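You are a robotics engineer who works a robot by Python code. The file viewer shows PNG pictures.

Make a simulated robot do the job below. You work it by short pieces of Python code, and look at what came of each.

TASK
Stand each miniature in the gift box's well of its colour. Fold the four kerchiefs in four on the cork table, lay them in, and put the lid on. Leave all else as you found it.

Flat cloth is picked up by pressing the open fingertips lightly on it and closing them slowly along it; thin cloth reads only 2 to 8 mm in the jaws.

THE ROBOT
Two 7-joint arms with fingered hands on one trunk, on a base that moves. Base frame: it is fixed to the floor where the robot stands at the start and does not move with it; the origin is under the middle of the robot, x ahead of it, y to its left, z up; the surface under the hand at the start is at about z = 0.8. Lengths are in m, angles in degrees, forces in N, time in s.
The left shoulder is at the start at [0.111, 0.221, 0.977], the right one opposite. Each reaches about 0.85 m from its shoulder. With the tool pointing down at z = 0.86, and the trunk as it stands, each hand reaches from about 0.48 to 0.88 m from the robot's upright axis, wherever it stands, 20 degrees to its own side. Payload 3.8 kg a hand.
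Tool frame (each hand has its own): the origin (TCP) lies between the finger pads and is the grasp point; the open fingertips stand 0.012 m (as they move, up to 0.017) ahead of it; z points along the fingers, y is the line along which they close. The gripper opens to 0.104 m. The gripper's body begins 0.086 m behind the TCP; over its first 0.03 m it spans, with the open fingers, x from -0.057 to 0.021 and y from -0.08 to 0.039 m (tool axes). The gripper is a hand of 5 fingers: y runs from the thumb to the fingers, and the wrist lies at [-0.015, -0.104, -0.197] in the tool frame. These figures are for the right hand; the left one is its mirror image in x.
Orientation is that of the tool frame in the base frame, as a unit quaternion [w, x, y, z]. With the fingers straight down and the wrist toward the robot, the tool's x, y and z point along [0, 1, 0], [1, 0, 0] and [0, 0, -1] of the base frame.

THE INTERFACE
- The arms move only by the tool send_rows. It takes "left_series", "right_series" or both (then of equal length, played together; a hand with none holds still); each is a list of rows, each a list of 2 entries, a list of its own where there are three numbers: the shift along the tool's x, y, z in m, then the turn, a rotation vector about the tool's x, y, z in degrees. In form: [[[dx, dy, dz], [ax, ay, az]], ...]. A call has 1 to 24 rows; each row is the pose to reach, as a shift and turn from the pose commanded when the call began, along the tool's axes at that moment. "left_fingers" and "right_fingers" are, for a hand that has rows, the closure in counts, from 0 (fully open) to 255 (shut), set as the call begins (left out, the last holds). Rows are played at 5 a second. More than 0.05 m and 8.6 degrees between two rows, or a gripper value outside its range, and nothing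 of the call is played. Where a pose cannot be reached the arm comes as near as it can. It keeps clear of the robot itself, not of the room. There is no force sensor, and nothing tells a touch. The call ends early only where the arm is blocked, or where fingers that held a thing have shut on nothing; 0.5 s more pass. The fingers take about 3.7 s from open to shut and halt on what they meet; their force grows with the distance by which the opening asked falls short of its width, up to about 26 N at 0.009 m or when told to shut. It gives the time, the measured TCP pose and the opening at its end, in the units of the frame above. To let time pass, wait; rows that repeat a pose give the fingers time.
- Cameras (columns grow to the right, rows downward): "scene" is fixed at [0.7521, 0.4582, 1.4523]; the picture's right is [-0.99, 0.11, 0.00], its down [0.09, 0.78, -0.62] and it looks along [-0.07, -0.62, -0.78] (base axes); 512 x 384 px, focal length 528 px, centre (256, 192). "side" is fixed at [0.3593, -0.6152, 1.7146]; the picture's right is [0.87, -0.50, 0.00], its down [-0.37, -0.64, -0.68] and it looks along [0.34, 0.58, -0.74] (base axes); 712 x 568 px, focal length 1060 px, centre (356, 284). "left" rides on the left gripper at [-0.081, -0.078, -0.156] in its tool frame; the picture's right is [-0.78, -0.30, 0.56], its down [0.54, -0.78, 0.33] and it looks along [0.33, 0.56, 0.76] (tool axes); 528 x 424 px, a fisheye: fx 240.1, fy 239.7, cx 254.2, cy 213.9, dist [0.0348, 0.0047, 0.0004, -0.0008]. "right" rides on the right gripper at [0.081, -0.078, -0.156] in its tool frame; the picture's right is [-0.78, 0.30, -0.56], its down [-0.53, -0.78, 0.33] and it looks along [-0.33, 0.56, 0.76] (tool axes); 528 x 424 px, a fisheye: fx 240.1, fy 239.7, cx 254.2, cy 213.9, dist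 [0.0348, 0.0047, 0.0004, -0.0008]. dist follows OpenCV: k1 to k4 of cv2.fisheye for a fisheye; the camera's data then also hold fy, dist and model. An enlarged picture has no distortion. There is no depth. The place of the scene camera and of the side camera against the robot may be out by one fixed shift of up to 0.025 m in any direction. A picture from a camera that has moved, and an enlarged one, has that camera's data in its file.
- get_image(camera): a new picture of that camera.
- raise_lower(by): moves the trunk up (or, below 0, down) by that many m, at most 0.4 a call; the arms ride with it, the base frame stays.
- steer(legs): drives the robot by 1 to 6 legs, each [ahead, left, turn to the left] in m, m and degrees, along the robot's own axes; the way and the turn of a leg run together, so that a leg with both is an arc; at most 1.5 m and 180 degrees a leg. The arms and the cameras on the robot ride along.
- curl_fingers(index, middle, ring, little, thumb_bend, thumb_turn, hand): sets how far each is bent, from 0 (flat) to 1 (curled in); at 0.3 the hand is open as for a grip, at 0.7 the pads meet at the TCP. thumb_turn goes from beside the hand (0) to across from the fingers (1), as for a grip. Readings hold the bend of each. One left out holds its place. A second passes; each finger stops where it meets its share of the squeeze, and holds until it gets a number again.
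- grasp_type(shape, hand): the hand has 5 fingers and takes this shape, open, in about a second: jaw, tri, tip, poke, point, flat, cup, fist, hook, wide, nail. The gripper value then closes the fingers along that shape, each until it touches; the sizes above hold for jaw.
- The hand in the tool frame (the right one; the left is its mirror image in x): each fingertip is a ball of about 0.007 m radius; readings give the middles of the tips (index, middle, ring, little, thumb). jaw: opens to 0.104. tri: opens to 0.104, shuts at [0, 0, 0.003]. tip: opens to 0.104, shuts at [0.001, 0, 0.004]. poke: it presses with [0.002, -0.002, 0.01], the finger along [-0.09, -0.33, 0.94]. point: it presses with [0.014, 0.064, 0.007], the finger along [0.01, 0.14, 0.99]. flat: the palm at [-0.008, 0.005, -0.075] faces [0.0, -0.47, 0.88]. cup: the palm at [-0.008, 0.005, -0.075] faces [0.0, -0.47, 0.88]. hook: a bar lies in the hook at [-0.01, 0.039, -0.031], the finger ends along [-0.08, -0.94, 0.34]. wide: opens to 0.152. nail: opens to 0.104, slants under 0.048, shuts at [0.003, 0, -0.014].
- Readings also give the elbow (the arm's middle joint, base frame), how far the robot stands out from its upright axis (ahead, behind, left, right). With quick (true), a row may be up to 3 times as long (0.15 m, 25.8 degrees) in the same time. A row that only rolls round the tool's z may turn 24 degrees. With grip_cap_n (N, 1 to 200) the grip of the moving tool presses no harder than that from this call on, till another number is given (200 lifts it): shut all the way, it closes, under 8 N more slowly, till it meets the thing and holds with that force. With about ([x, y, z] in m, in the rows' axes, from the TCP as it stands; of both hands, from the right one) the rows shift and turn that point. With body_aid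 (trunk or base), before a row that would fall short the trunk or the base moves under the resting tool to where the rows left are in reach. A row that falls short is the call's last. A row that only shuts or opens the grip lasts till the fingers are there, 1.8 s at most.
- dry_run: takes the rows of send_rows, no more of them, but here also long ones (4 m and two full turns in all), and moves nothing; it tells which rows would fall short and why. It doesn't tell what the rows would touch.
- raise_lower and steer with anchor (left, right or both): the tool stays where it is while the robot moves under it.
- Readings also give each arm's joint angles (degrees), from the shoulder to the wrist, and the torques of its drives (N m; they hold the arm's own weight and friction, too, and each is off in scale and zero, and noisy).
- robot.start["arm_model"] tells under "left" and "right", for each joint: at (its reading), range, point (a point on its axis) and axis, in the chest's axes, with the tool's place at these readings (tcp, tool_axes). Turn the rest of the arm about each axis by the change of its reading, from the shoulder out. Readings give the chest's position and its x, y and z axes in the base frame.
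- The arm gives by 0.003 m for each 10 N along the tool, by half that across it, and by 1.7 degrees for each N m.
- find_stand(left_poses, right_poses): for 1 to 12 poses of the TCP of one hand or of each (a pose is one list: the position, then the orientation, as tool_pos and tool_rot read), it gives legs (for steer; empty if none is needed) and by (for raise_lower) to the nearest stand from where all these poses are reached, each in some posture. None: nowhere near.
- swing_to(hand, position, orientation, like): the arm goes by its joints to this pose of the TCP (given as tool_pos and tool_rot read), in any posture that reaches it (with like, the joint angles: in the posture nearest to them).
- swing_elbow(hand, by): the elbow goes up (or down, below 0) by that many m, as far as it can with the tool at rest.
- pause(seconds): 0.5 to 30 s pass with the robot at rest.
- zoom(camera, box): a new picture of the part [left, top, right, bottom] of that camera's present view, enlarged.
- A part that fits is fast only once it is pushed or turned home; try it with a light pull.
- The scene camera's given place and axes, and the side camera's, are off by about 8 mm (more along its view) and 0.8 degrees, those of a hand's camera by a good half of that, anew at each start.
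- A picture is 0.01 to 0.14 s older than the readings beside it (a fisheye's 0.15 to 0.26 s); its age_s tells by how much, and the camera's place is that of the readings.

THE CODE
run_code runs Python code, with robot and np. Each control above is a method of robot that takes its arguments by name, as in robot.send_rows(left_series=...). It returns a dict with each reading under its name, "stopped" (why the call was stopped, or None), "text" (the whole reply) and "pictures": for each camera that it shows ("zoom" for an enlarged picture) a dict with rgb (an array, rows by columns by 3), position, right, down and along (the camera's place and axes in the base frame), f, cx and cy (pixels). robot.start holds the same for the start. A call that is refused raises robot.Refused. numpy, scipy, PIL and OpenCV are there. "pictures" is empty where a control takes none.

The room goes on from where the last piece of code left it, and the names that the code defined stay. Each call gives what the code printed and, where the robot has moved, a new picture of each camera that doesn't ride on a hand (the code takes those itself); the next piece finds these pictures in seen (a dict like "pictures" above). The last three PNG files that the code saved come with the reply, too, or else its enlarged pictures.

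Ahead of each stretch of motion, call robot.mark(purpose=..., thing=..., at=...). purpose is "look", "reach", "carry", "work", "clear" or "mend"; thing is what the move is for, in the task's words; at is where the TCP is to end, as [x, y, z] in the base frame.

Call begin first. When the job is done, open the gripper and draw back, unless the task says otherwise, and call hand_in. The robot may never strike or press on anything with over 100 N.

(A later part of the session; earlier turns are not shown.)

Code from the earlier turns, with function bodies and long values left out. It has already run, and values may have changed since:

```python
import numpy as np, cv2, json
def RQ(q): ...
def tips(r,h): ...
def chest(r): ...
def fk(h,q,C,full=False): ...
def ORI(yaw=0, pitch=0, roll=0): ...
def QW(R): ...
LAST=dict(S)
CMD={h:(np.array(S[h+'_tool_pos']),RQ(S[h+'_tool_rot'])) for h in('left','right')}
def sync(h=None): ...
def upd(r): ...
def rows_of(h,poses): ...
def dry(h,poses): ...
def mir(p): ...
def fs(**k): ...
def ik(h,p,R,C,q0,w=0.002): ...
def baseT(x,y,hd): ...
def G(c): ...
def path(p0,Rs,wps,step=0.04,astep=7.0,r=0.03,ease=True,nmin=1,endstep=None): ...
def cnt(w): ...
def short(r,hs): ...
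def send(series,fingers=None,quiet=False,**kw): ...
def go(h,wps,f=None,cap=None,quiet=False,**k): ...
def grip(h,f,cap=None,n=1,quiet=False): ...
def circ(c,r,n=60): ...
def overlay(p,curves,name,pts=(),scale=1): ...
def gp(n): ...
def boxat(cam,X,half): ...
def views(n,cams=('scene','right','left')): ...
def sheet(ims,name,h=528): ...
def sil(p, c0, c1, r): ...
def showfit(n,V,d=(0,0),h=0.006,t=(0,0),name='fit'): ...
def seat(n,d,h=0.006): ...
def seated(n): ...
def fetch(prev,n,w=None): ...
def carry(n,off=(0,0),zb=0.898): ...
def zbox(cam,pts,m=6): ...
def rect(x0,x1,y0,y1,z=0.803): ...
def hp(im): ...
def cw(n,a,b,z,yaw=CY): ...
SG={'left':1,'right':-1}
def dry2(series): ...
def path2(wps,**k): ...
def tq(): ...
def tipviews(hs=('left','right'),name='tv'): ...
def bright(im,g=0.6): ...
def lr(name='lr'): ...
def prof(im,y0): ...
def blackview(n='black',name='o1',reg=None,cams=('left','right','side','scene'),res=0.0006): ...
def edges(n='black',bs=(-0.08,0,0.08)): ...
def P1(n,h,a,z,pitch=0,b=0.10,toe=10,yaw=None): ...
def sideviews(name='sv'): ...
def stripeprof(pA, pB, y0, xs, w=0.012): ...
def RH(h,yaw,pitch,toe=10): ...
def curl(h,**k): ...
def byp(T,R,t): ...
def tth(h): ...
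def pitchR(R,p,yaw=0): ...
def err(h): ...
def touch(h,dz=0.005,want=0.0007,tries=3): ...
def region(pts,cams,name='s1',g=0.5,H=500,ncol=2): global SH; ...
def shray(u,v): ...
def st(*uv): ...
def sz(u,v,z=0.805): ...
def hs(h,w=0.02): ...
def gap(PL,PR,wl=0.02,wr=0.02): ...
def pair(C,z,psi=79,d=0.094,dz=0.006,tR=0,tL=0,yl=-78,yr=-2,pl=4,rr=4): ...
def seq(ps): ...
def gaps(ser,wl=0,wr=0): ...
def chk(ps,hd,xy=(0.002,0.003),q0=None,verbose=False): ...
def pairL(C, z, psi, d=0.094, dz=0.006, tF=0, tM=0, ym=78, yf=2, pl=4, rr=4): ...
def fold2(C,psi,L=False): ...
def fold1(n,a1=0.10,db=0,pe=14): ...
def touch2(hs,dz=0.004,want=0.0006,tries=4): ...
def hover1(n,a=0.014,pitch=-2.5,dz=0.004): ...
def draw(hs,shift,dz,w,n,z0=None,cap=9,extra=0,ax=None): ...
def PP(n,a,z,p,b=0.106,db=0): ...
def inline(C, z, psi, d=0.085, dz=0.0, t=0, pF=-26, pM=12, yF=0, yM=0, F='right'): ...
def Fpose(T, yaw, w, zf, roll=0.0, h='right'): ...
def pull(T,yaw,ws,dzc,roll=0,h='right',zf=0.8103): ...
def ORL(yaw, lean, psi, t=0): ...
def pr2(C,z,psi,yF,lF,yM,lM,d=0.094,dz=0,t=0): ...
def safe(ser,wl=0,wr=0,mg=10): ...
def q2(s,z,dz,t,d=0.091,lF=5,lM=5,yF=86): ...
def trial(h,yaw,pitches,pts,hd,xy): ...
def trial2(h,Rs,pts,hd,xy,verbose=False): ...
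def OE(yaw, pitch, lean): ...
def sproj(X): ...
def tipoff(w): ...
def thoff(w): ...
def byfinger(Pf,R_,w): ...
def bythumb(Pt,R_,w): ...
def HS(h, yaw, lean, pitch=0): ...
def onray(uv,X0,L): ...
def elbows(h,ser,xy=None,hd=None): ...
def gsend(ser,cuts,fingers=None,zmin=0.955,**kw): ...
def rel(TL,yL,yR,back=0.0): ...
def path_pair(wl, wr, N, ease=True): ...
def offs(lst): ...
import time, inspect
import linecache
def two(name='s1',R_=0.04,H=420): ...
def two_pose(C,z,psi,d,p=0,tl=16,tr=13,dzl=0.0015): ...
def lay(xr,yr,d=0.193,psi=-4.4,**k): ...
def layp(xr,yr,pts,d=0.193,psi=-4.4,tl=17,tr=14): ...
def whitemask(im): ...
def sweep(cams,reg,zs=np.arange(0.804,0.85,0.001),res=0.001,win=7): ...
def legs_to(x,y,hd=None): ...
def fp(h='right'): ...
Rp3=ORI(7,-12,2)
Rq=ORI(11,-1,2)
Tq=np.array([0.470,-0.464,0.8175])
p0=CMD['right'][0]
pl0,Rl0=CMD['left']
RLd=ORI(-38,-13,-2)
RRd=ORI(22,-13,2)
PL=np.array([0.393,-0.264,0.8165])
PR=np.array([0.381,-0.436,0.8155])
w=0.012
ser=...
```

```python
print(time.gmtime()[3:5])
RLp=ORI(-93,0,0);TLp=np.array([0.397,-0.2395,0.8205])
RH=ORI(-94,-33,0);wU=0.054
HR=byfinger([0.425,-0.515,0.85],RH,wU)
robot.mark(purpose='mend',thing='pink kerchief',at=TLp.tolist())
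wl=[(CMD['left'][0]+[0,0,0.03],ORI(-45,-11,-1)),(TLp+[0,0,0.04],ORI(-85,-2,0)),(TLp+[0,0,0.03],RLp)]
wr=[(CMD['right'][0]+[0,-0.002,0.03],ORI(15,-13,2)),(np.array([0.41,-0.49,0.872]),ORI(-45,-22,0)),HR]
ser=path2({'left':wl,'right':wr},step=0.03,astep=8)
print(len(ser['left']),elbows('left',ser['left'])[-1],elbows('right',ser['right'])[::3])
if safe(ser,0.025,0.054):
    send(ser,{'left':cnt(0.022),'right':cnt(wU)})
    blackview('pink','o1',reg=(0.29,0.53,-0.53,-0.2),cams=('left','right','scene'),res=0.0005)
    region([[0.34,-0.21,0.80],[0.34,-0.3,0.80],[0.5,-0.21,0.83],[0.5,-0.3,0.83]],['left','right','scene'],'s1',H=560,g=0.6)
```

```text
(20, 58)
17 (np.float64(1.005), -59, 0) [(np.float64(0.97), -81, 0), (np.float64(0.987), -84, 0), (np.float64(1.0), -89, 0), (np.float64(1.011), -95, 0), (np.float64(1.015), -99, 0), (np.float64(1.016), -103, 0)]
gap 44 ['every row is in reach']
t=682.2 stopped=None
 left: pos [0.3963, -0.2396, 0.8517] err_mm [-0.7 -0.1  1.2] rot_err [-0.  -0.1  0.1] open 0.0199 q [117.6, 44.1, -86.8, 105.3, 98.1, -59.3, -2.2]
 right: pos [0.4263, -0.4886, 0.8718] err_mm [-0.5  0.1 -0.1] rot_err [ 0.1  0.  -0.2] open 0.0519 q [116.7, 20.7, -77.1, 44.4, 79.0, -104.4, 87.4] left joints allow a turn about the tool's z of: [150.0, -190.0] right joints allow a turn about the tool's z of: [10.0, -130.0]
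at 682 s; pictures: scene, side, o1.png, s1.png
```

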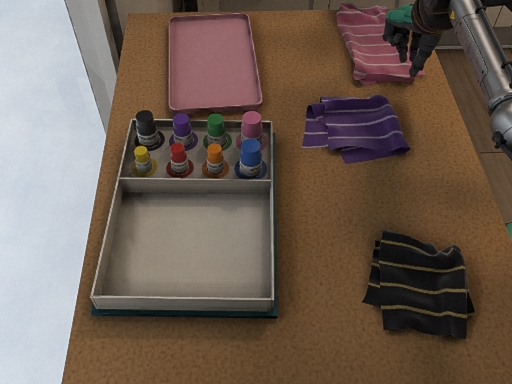

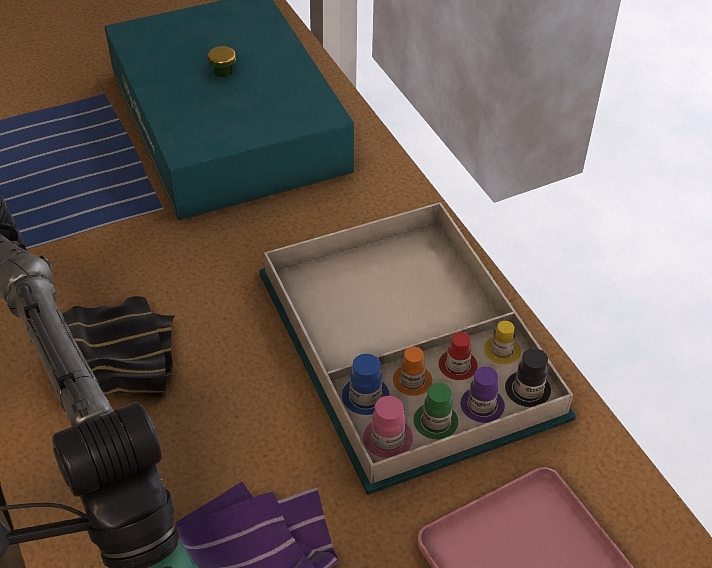

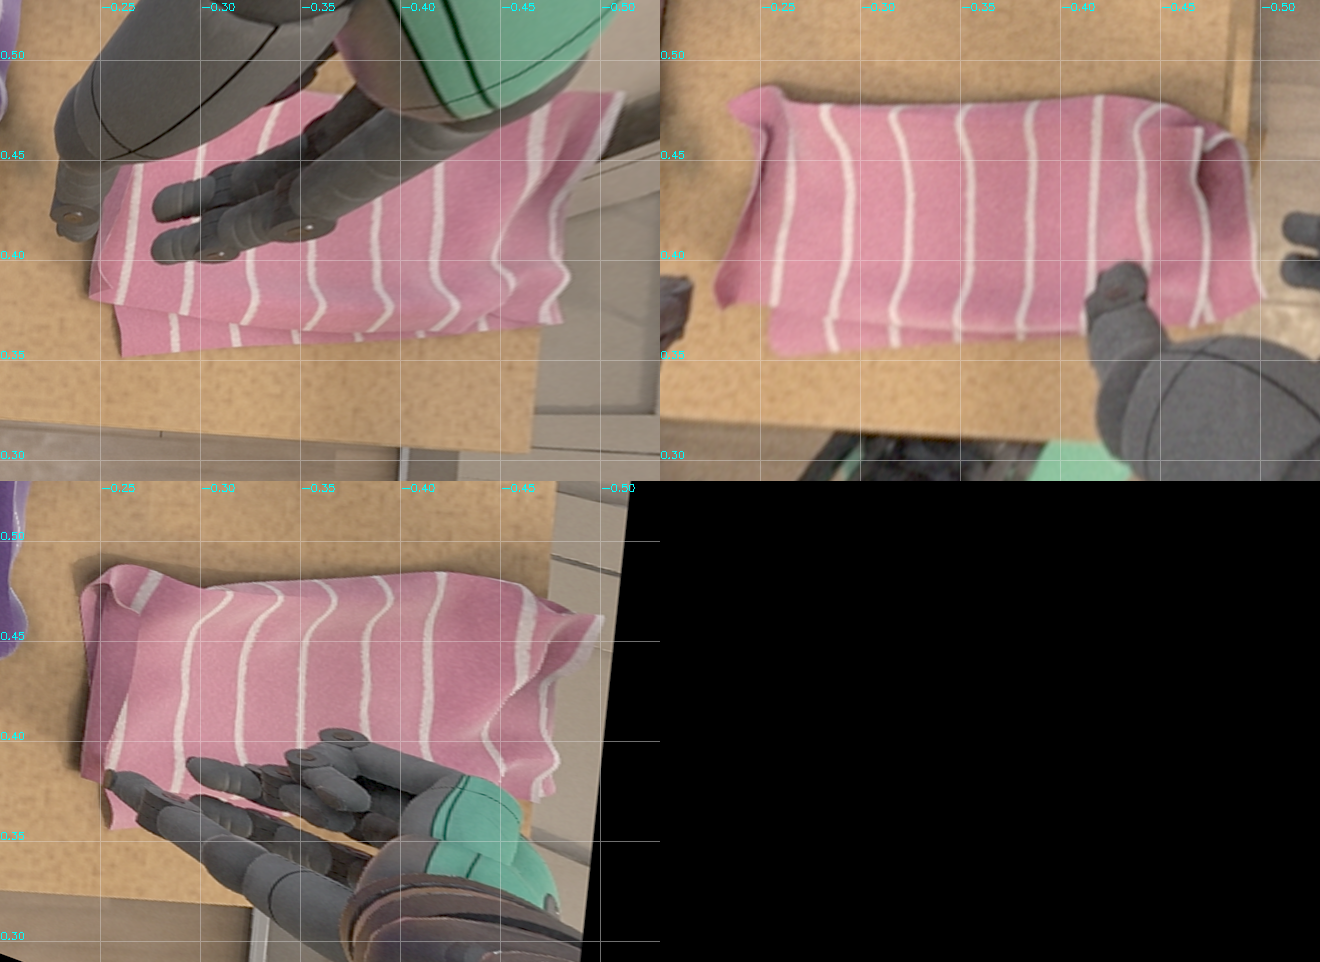

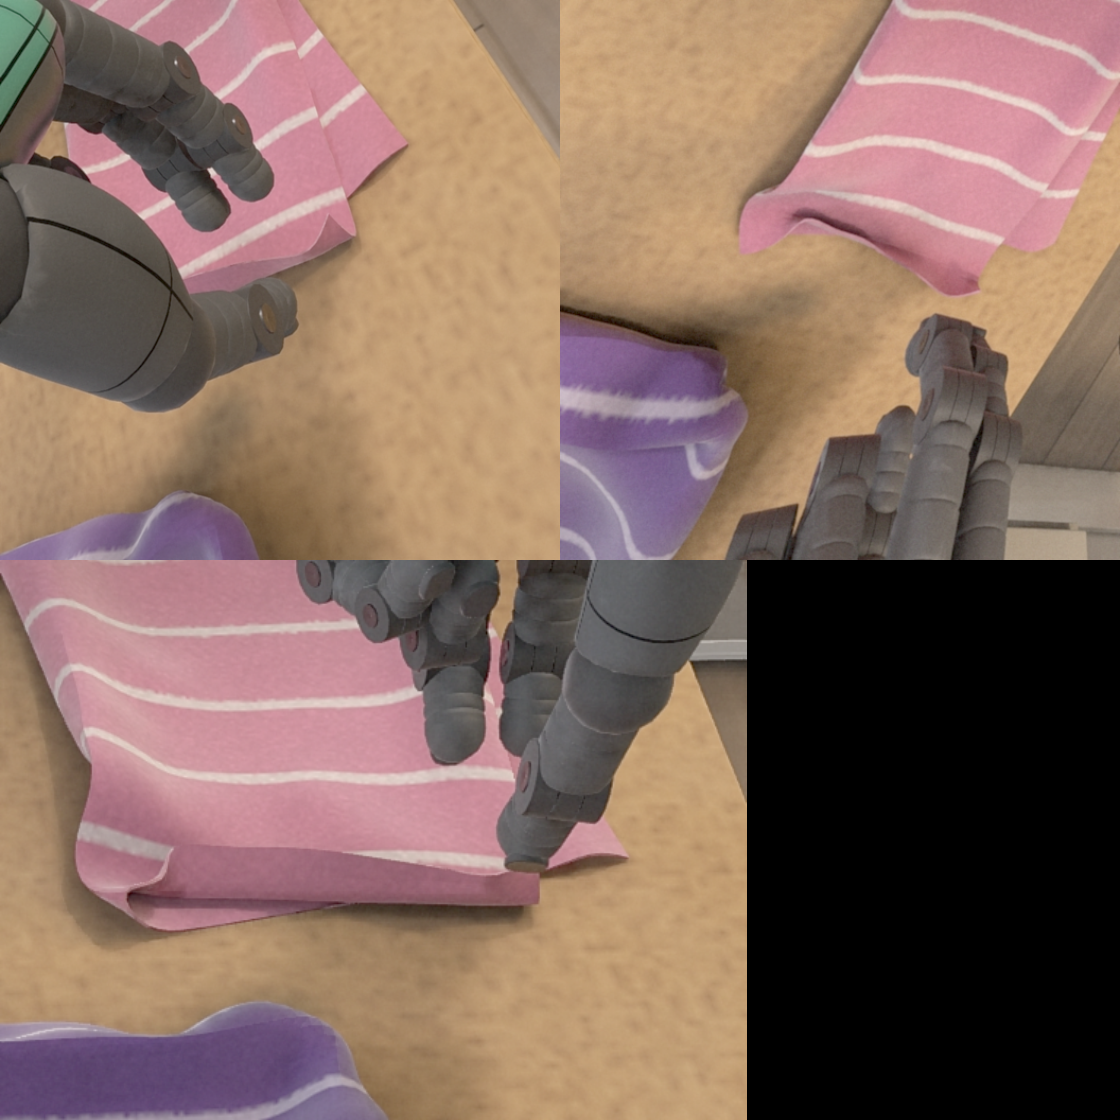

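```python
T=np.array([0.399,-0.242,0.8185])
send({'left':path(*CMD['left'],[(T,RLp)],step=0.014)},quiet=True)
r=send({'left':[(T+[0,0.0005*k,0],RLp) for k in range(1,6)]},{'left':255},quiet=True,grip_cap_n=9)
print(LAST['left_opening'],np.round(err('left')*1000,1),np.round(tips(LAST,'left')[[0,1,4]],4).tolist())
p0=CMD['left'][0]
send({'left':path(*CMD['left'],[(p0+[-0.004,-0.003,0.012],RLp),(p0+[-0.03,-0.02,0.008],ORI(-88,0,0))],step=0.009)},quiet=True)
print(LAST['stopped'],LAST['left_opening'])
blackview('pink','o1',reg=(0.29,0.53,-0.53,-0.2),cams=('left','right','scene'),res=0.0005)
region([[0.33,-0.21,0.80],[0.33,-0.3,0.80],[0.5,-0.21,0.83],[0.5,-0.3,0.83]],['left','right','scene'],'s1',H=560,g=0.6)
```

```text
0.0 [-0.6  0.2  1.2] [[0.3883, -0.2419, 0.8158], [0.406, -0.245, 0.8134], [0.3987, -0.2336, 0.8142]]
None 0.0
at 690 s; pictures: scene, side, o1.png, s1.png
```

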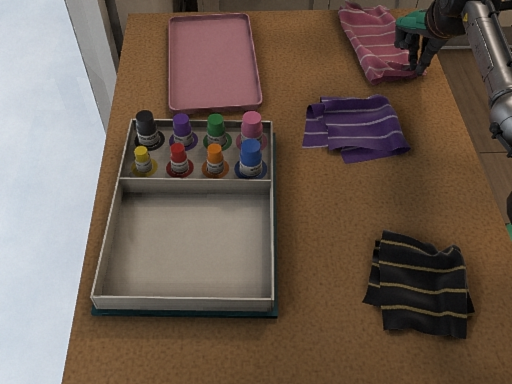

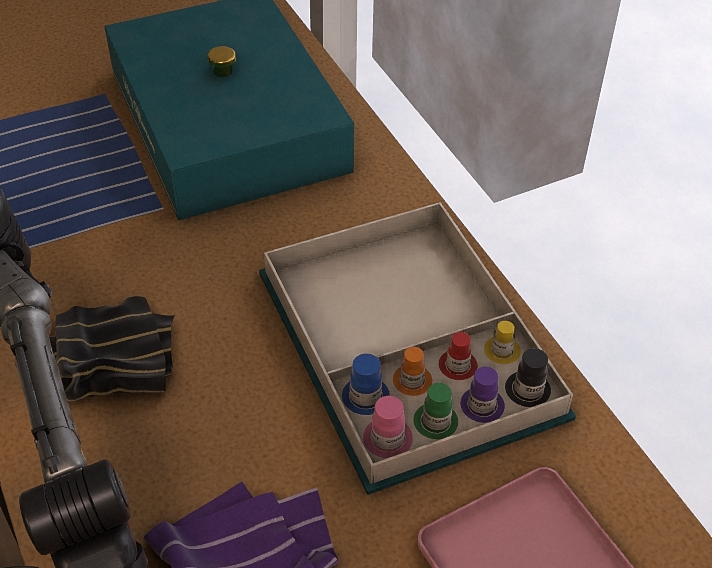

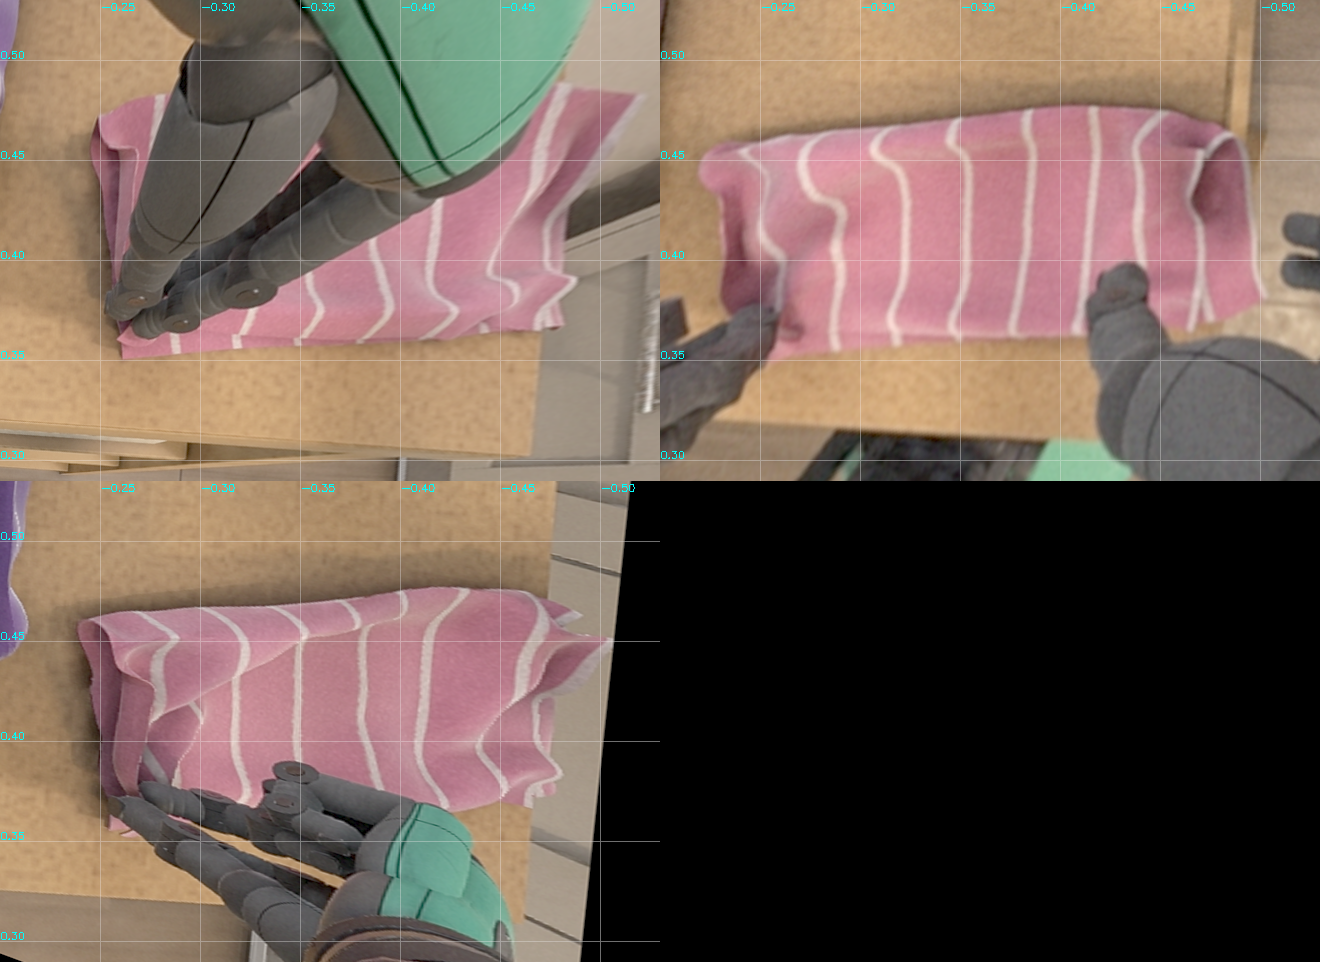

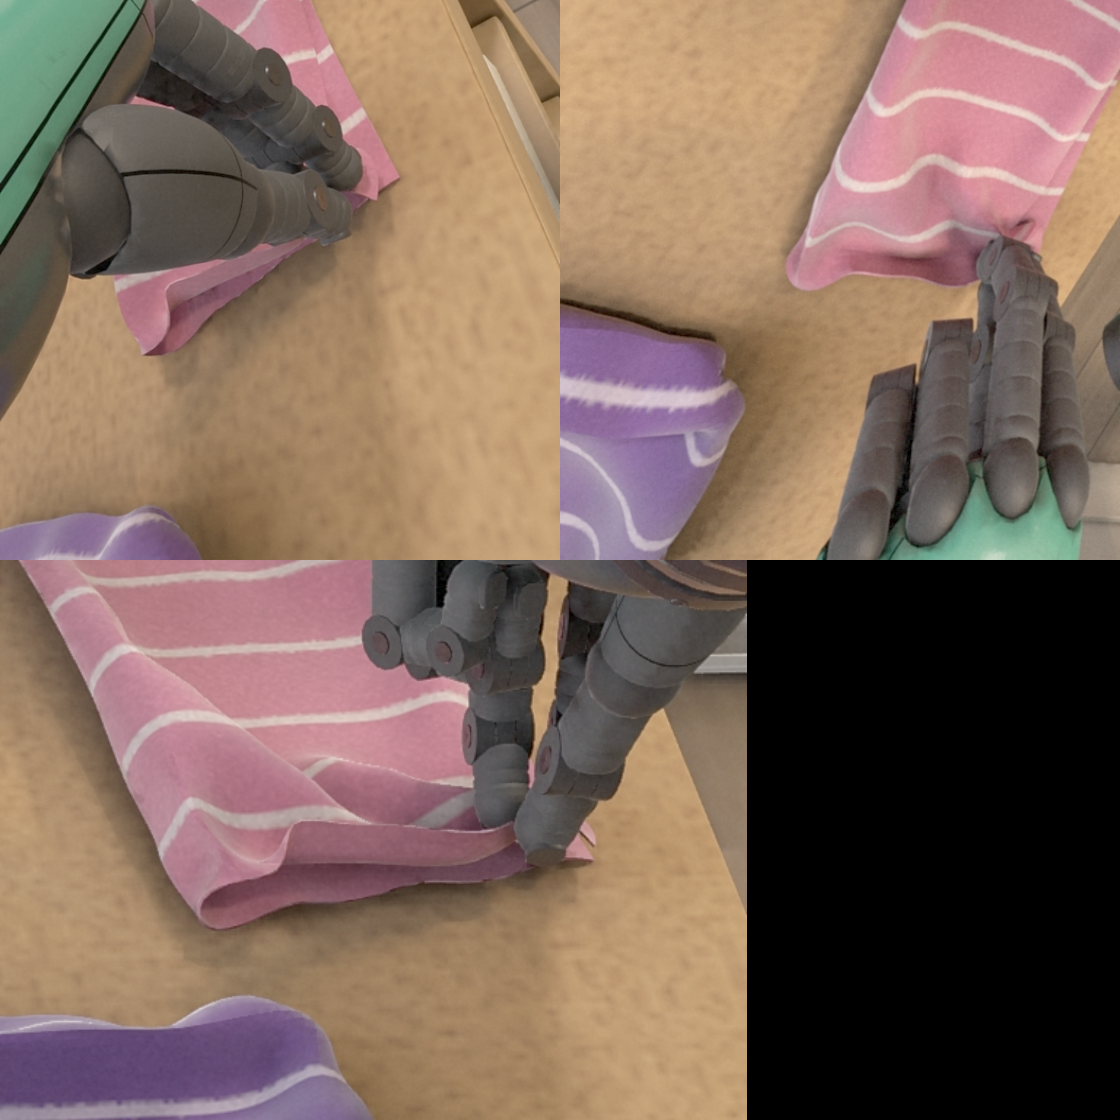

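```python
p0=CMD['left'][0];Rl=CMD['left'][1]
send({'left':path(*CMD['left'],[(p0+[-0.002,0.011,-0.005],ORI(-90,6,0))],step=0.005)},quiet=True)
p0=CMD['left'][0];Rl=CMD['left'][1]
robot.mark(purpose='clear',thing='pink kerchief',at=[0.44,-0.03,0.92])
send({'left':[(p0+[0,0.003,0.0],Rl),(p0+[0,0.007,0.001],Rl),(p0+[0,0.011,0.008],Rl),(p0+[0,0.016,0.025],Rl)]},{'left':cnt(0.018)},quiet=True)
ser={'left':path(*CMD['left'],[(np.array([0.38,-0.2,0.89]),ORI(-85,0,0)),(np.array([0.44,-0.04,0.92]),ORI(-60,0,0))],step=0.035)}
print(elbows('left',ser['left']))
if safe(ser,0.02,0.054):
    send(ser)
    blackview('pink','o1',reg=(0.29,0.53,-0.53,-0.2),cams=('left','right','scene'),res=0.0005)
    region([[0.34,-0.43,0.80],[0.34,-0.51,0.78],[0.5,-0.43,0.83],[0.5,-0.51,0.78]],['right','left','scene'],'s1',H=620,g=0.6)
```

```text
[(np.float64(1.007), -56, 0), (np.float64(1.019), -62, 0), (np.float64(1.022), -65, 0), (np.float64(1.02), -66, 0), (np.float64(1.016), -68, 0), (np.float64(1.012), -70, 0), (np.float64(1.009), -71, 0), (np.float64(1.007), -72, 0)]
gap 176 ['every row is in reach']
t=694.4 stopped=None
 left: pos [0.4404, -0.0397, 0.9201] err_mm [0.4 0.3 0.1] rot_err [-0.2 -0.3 -0.3] open 0.0207 q [126.3, 80.5, -80.6, 125.7, 96.2, -72.6, 17.1] left joints allow a turn about the tool's z of: [180.0, -170.0]
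at 694 s; pictures: scene, side, o1.png, s1.png
```

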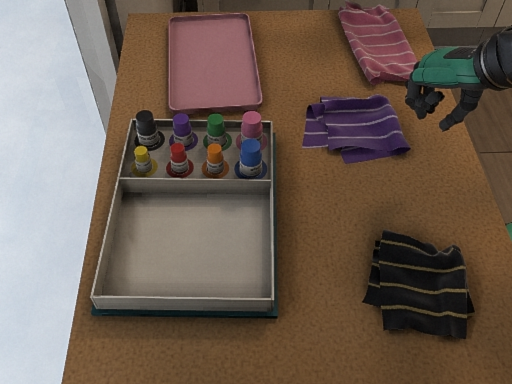

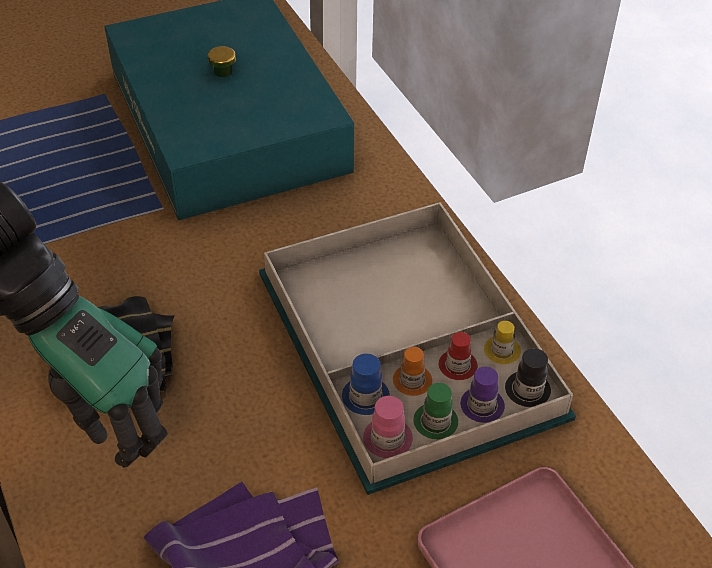

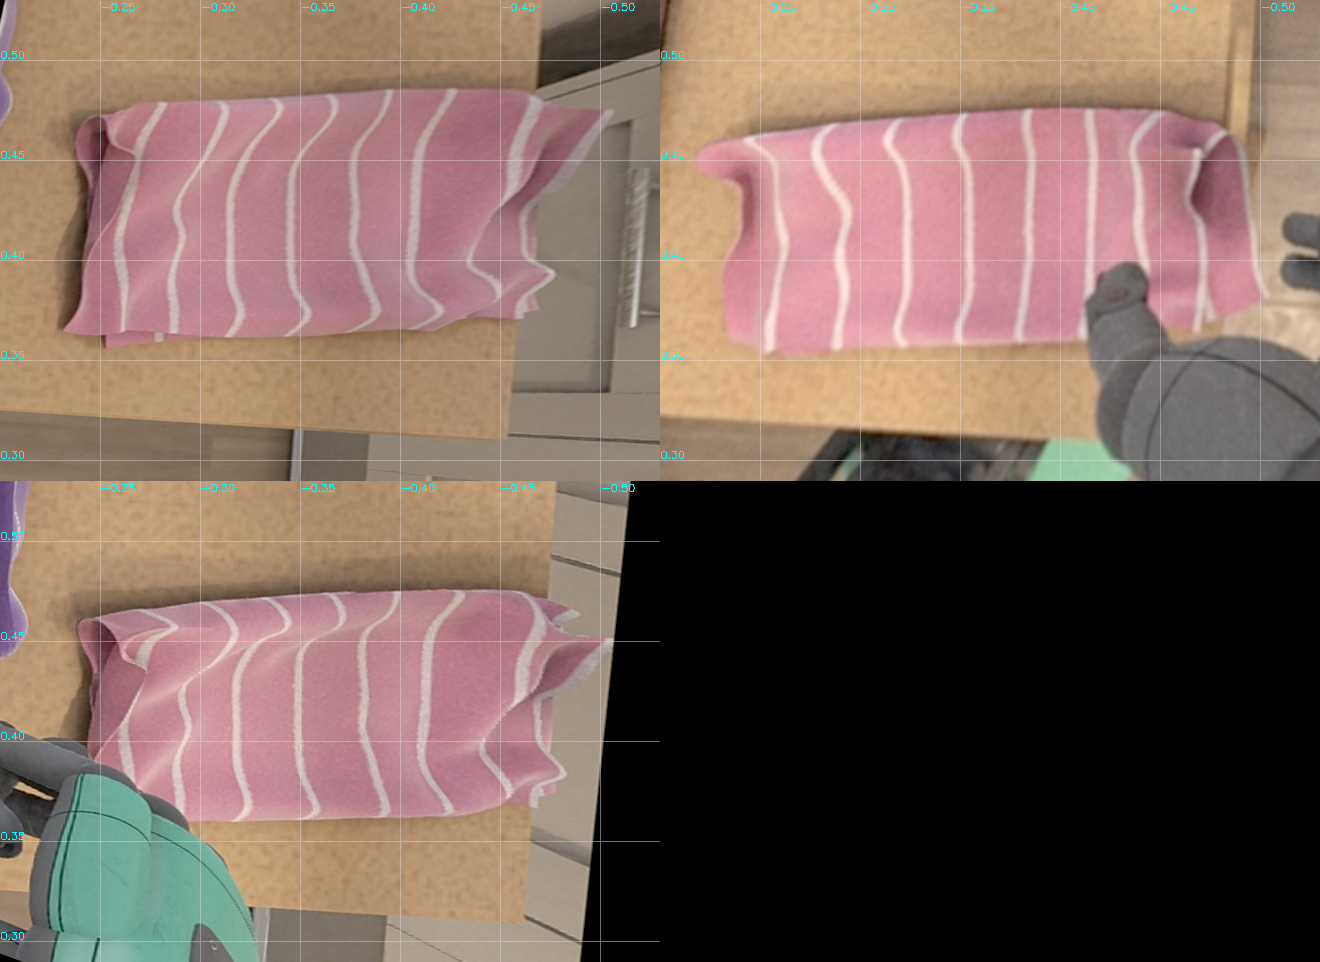

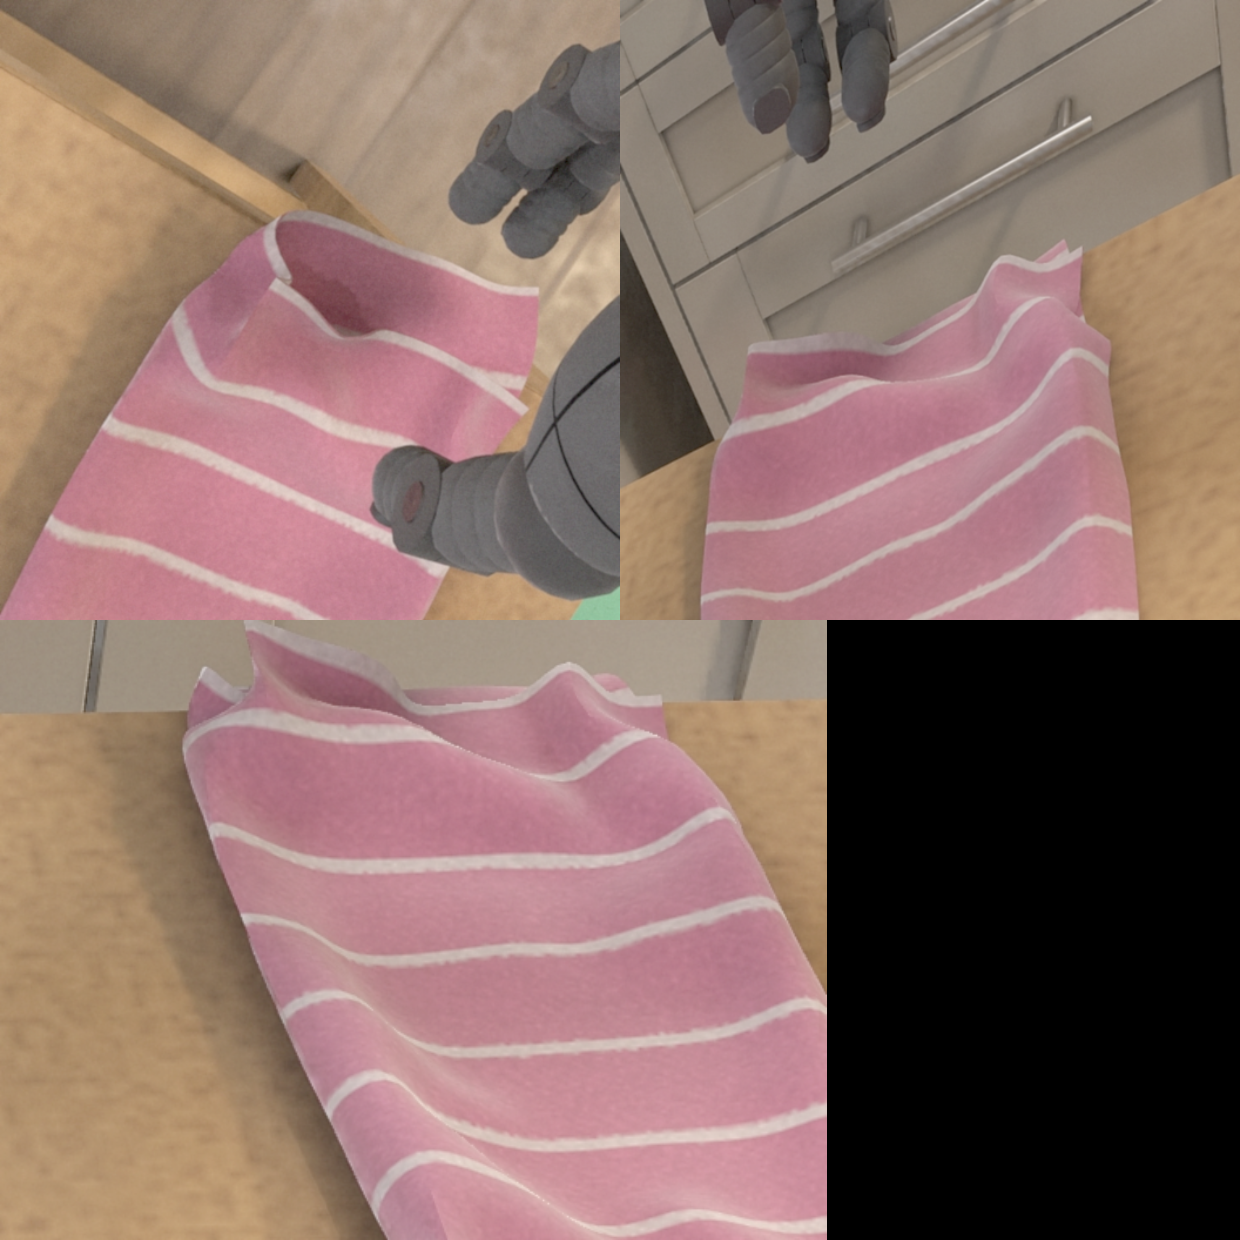

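```python
ks=sorted([k for k in linecache.cache.keys() if k.startswith('code')],key=lambda s:int(s[4:]))
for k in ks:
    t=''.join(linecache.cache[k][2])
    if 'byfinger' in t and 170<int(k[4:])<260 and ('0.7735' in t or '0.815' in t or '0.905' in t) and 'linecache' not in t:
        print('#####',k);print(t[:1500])
print('table end top edge',sz(0,62,0.804),sz(130,150,0.804),sz(255,225,0.804),sz(540,405,0.804))
print('bottom edge',[sz(u,v,0.80).tolist() for u,v in ((300,213),(400,248),(470,280),(538,290))])
print('top edge',[sz(u,v,0.812).tolist() for u,v in ((345,337),(420,350),(527,411))])
print('scene table',sz(50,712,0.804),sz(800,700,0.804))
print('top edge stereo',st((345,337),(888,349),(420,712)),'corner',st((527,411),(1082,248),(660,700)))
```

```text
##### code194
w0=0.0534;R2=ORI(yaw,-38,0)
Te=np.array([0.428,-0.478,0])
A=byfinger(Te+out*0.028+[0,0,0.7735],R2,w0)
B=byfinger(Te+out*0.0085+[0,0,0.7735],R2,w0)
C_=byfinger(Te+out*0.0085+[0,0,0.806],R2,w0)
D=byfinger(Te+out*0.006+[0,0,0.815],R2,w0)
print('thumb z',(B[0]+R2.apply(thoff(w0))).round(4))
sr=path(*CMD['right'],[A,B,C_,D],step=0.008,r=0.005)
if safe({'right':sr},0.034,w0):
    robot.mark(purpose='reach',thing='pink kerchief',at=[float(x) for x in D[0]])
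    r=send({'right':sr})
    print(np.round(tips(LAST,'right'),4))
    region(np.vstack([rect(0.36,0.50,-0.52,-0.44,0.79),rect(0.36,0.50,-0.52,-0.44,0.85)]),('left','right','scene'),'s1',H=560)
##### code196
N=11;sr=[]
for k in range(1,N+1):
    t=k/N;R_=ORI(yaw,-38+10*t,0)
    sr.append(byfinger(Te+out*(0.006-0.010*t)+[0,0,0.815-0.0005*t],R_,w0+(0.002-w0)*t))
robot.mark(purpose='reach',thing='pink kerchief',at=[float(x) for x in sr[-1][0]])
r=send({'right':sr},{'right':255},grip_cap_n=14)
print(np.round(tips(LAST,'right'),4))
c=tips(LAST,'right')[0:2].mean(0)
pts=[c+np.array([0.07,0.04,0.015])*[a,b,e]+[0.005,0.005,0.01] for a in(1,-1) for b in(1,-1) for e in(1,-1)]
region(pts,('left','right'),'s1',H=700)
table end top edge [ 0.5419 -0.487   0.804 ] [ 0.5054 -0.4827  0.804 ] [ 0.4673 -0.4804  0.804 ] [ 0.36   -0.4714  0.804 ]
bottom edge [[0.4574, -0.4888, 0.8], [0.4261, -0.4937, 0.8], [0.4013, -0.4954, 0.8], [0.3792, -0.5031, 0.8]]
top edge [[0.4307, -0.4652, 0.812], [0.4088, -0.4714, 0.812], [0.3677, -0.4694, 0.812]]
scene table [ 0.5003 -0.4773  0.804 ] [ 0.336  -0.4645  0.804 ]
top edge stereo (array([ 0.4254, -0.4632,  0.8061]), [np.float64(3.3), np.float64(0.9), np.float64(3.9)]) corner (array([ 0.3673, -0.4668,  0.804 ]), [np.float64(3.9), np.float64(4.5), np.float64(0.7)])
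at 694 s; pictures: none, as the robot has not moved
```

```python
yaw=-94;out=np.array([np.cos(np.radians(yaw)),np.sin(np.radians(yaw)),0]);w0=0.052
Te=np.array([0.419,-0.4765,0])
def FP(o,z,p,w): return byfinger(Te+out*o+[0,0,z],ORI(yaw,p,0),w)
sr=path(*CMD['right'],[FP(0.034,0.80,-35,w0),FP(0.028,0.781,-36,w0),FP(0.0085,0.781,-36,w0),FP(0.0085,0.806,-30,w0),FP(0.006,0.8135,-24,w0)],step=0.012,r=0.005)
print(len(sr),min((p[0]+p[1].apply(thoff(w0)))[2] for p in sr))
if safe({'right':sr},0.02,w0):
    robot.mark(purpose='reach',thing='pink kerchief',at=sr[-1][0].round(3).tolist())
    r=send({'right':sr})
    print(np.round(tips(LAST,'right')[[0,1,4]],4))
    region(np.vstack([rect(0.36,0.49,-0.51,-0.43,0.795),rect(0.36,0.49,-0.51,-0.43,0.84)]),('right','left','scene'),'s1',H=560,g=0.6)
```

```text
12 0.8216074073950069
gap 309 ['every row is in reach']
t=697.2 stopped=None
 right: pos [0.42, -0.4543, 0.8308] err_mm [-0.6 -0.3  0.2] rot_err [ 0.1 -0.  -0.2] open 0.0519 q [113.5, 25.0, -81.0, 63.7, 74.9, -102.9, 101.1] right joints allow a turn about the tool's z of: [30.0, -150.0]
[[ 0.4268 -0.4837  0.8132]
 [ 0.41   -0.4833  0.8128]
 [ 0.4225 -0.4212  0.8418]]
at 697 s; pictures: scene, side, s1.png
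```

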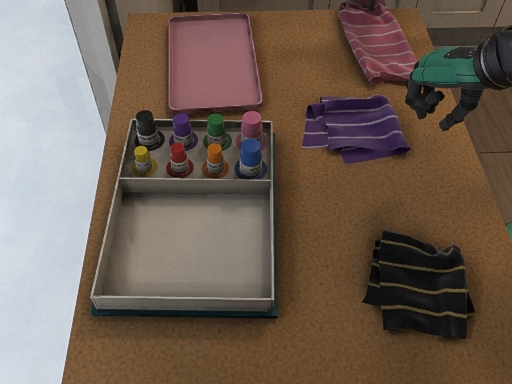

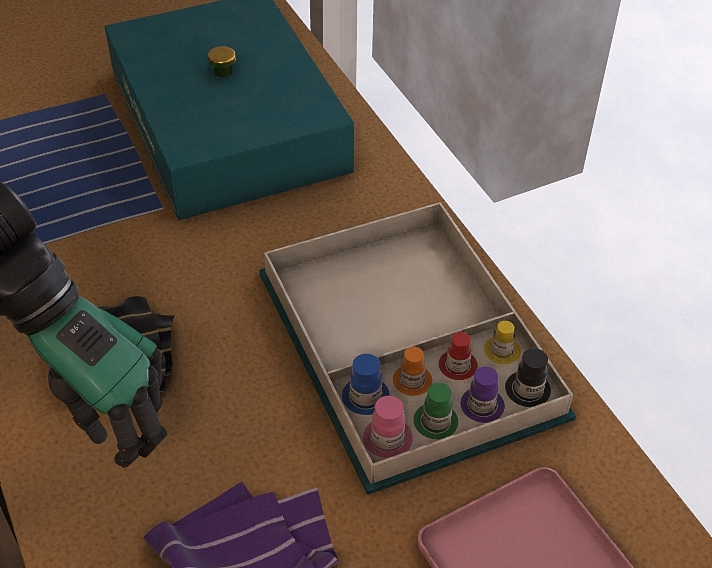

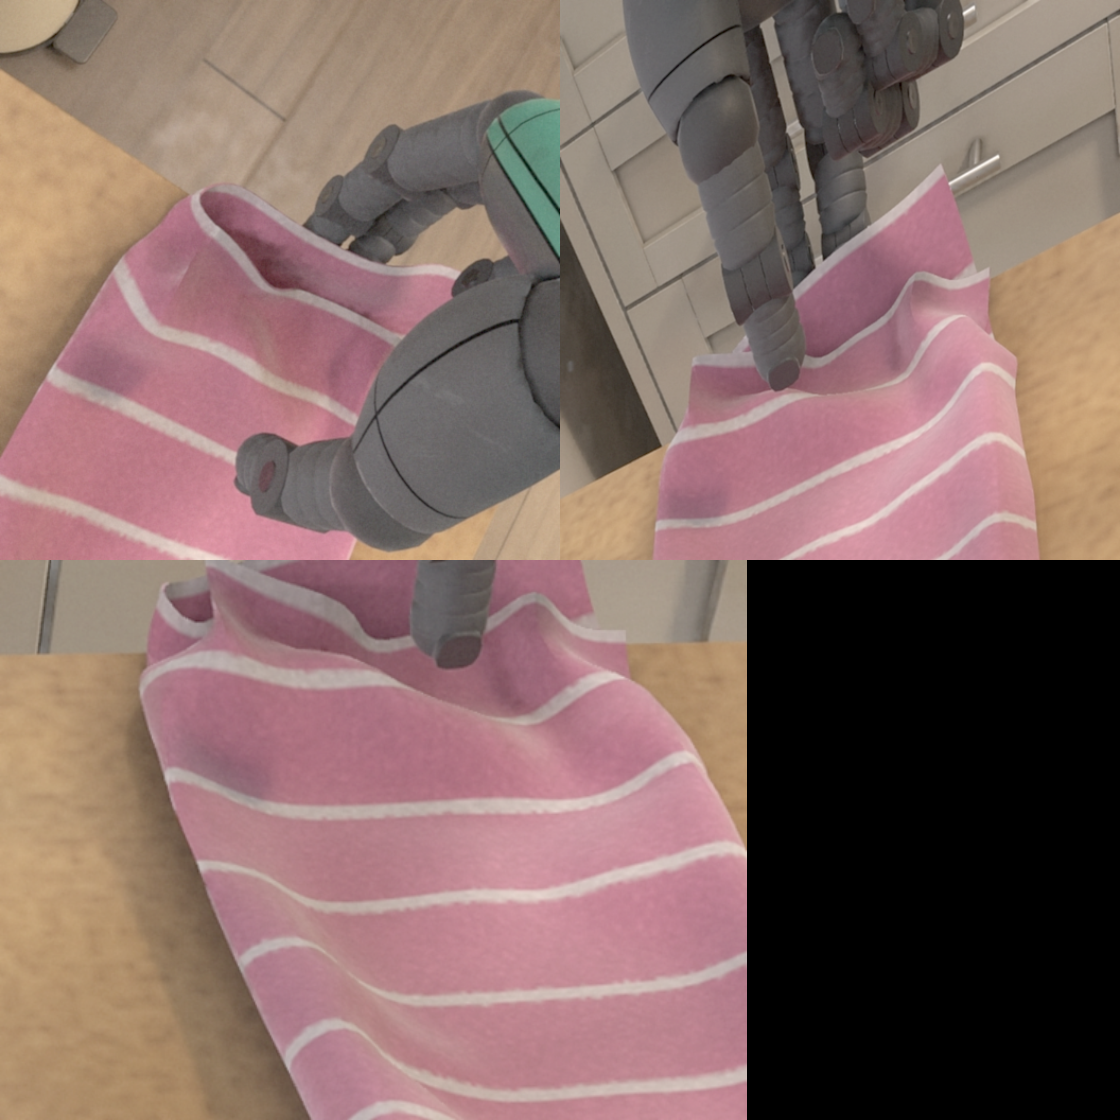

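```python
w1=0.023
sr=[FP(0.006-0.002*t,0.8135-0.001*t,-24+22*t,w0+(w1-w0)*min(1,t*1.25)) for t in np.linspace(0,1,8)[1:]]
r=send({'right':sr},{'right':cnt(w1)},quiet=True,grip_cap_n=9)
print(LAST['right_opening'],np.round(err('right')*1000,1),np.round(tips(LAST,'right')[[0,1,4]],4).tolist())
region(np.vstack([rect(0.37,0.48,-0.5,-0.43,0.8),rect(0.37,0.48,-0.5,-0.43,0.84)]),('right','left','scene'),'s1',H=560,g=0.6)
```

```text
0.0183 [-0.  -0.   0.4] [[0.4278, -0.477, 0.8142], [0.4097, -0.4753, 0.8141], [0.4214, -0.4488, 0.8157]]
at 699 s; pictures: scene, side, s1.png
```

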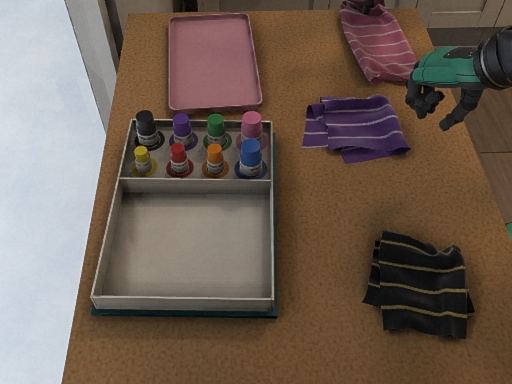

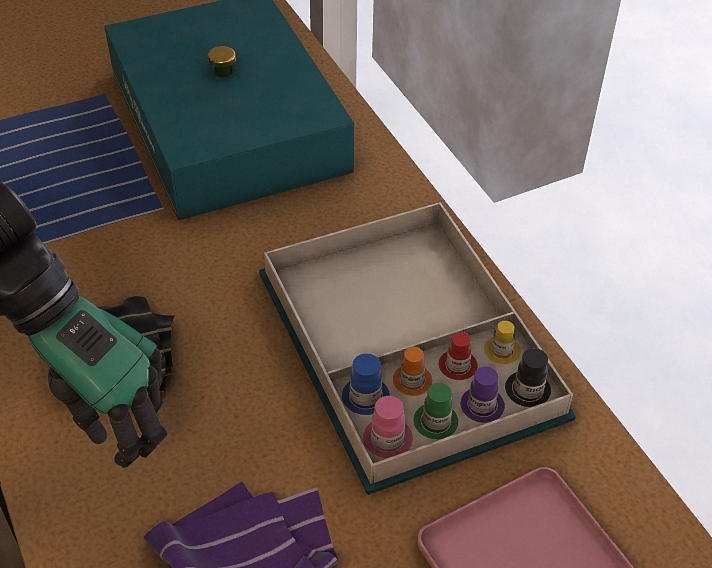

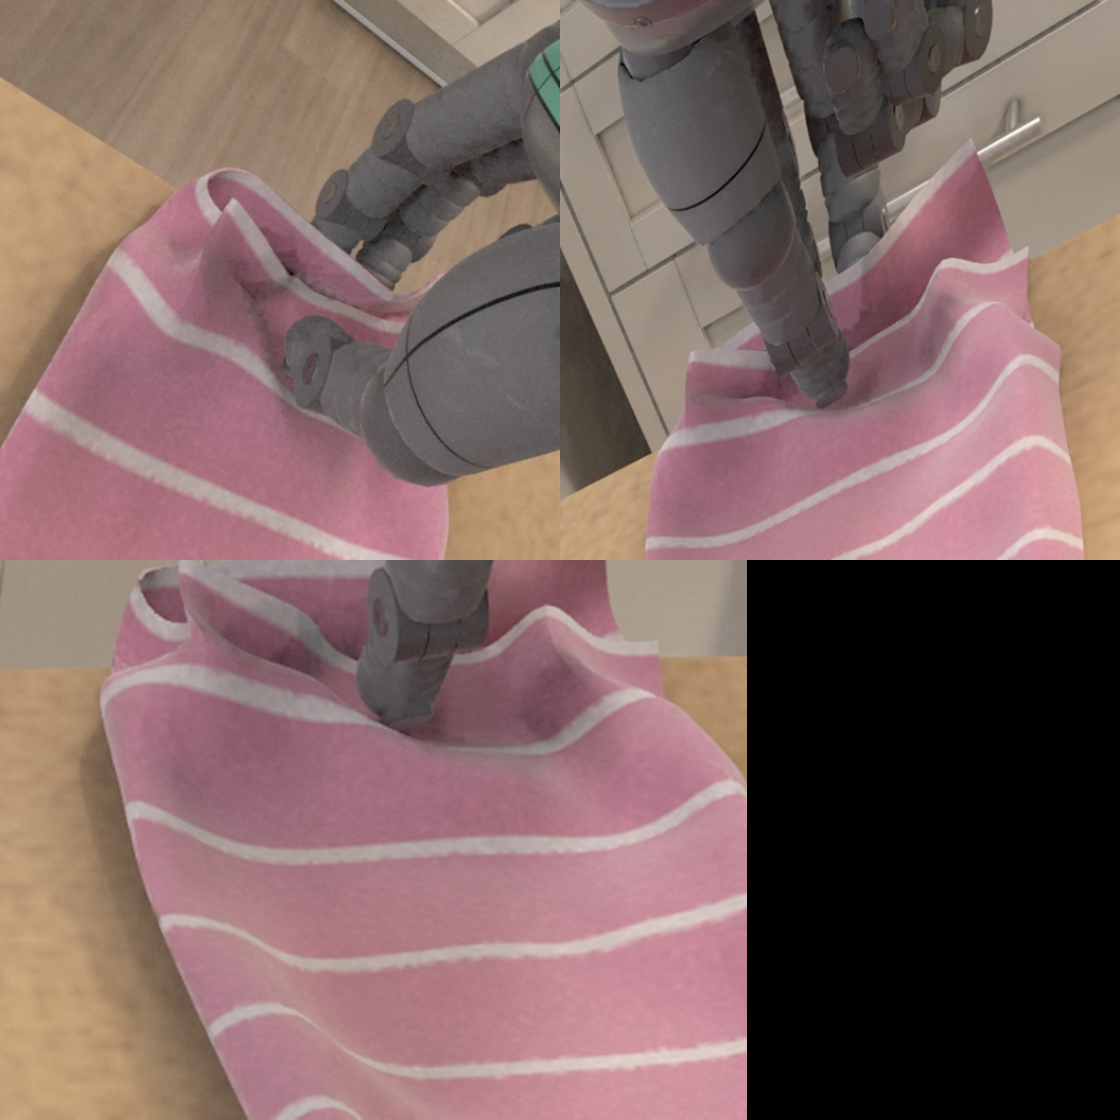

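```python
p0,R0_=CMD['right'];Rz=ORI(yaw,-4,0)
send({'right':[(p0-out*0.003+[0,0,0.0003],R0_),(p0-out*0.006+[0,0,-0.0005],ORI(yaw,-3,0)),(p0-out*0.006+[0,0,-0.0025],ORI(yaw,-3,0))]},quiet=True)
print(np.round(err('right')*1000,1),np.round(tips(LAST,'right')[[0,1,4]],4).tolist())
p0=CMD['right'][0]
sr=[(p0-out*0.0085*min(k/4,1)+[0,0,0.0004*min(k/4,1)],ORI(yaw,-3-3*min(k/4,1),0)) for k in range(1,7)]
r=send({'right':sr},{'right':255},quiet=True,grip_cap_n=12)
print(LAST['right_opening'],np.round(err('right')*1000,1),np.round(tips(LAST,'right')[[0,1,4]],4).tolist())
region(np.vstack([rect(0.37,0.48,-0.49,-0.42,0.8),rect(0.37,0.48,-0.49,-0.42,0.84)]),('right','left','scene'),'s1',H=560,g=0.6)
```

```text
[-0.3 -0.3  0.8] [[0.4286, -0.4705, 0.8103], [0.4098, -0.4695, 0.8118], [0.4214, -0.4414, 0.8139]]
0.0074 [-0.5 -0.3  0.7] [[0.4285, -0.4551, 0.812], [0.4111, -0.4533, 0.8131], [0.4215, -0.4444, 0.8161]]
at 702 s; pictures: scene, side, s1.png
```

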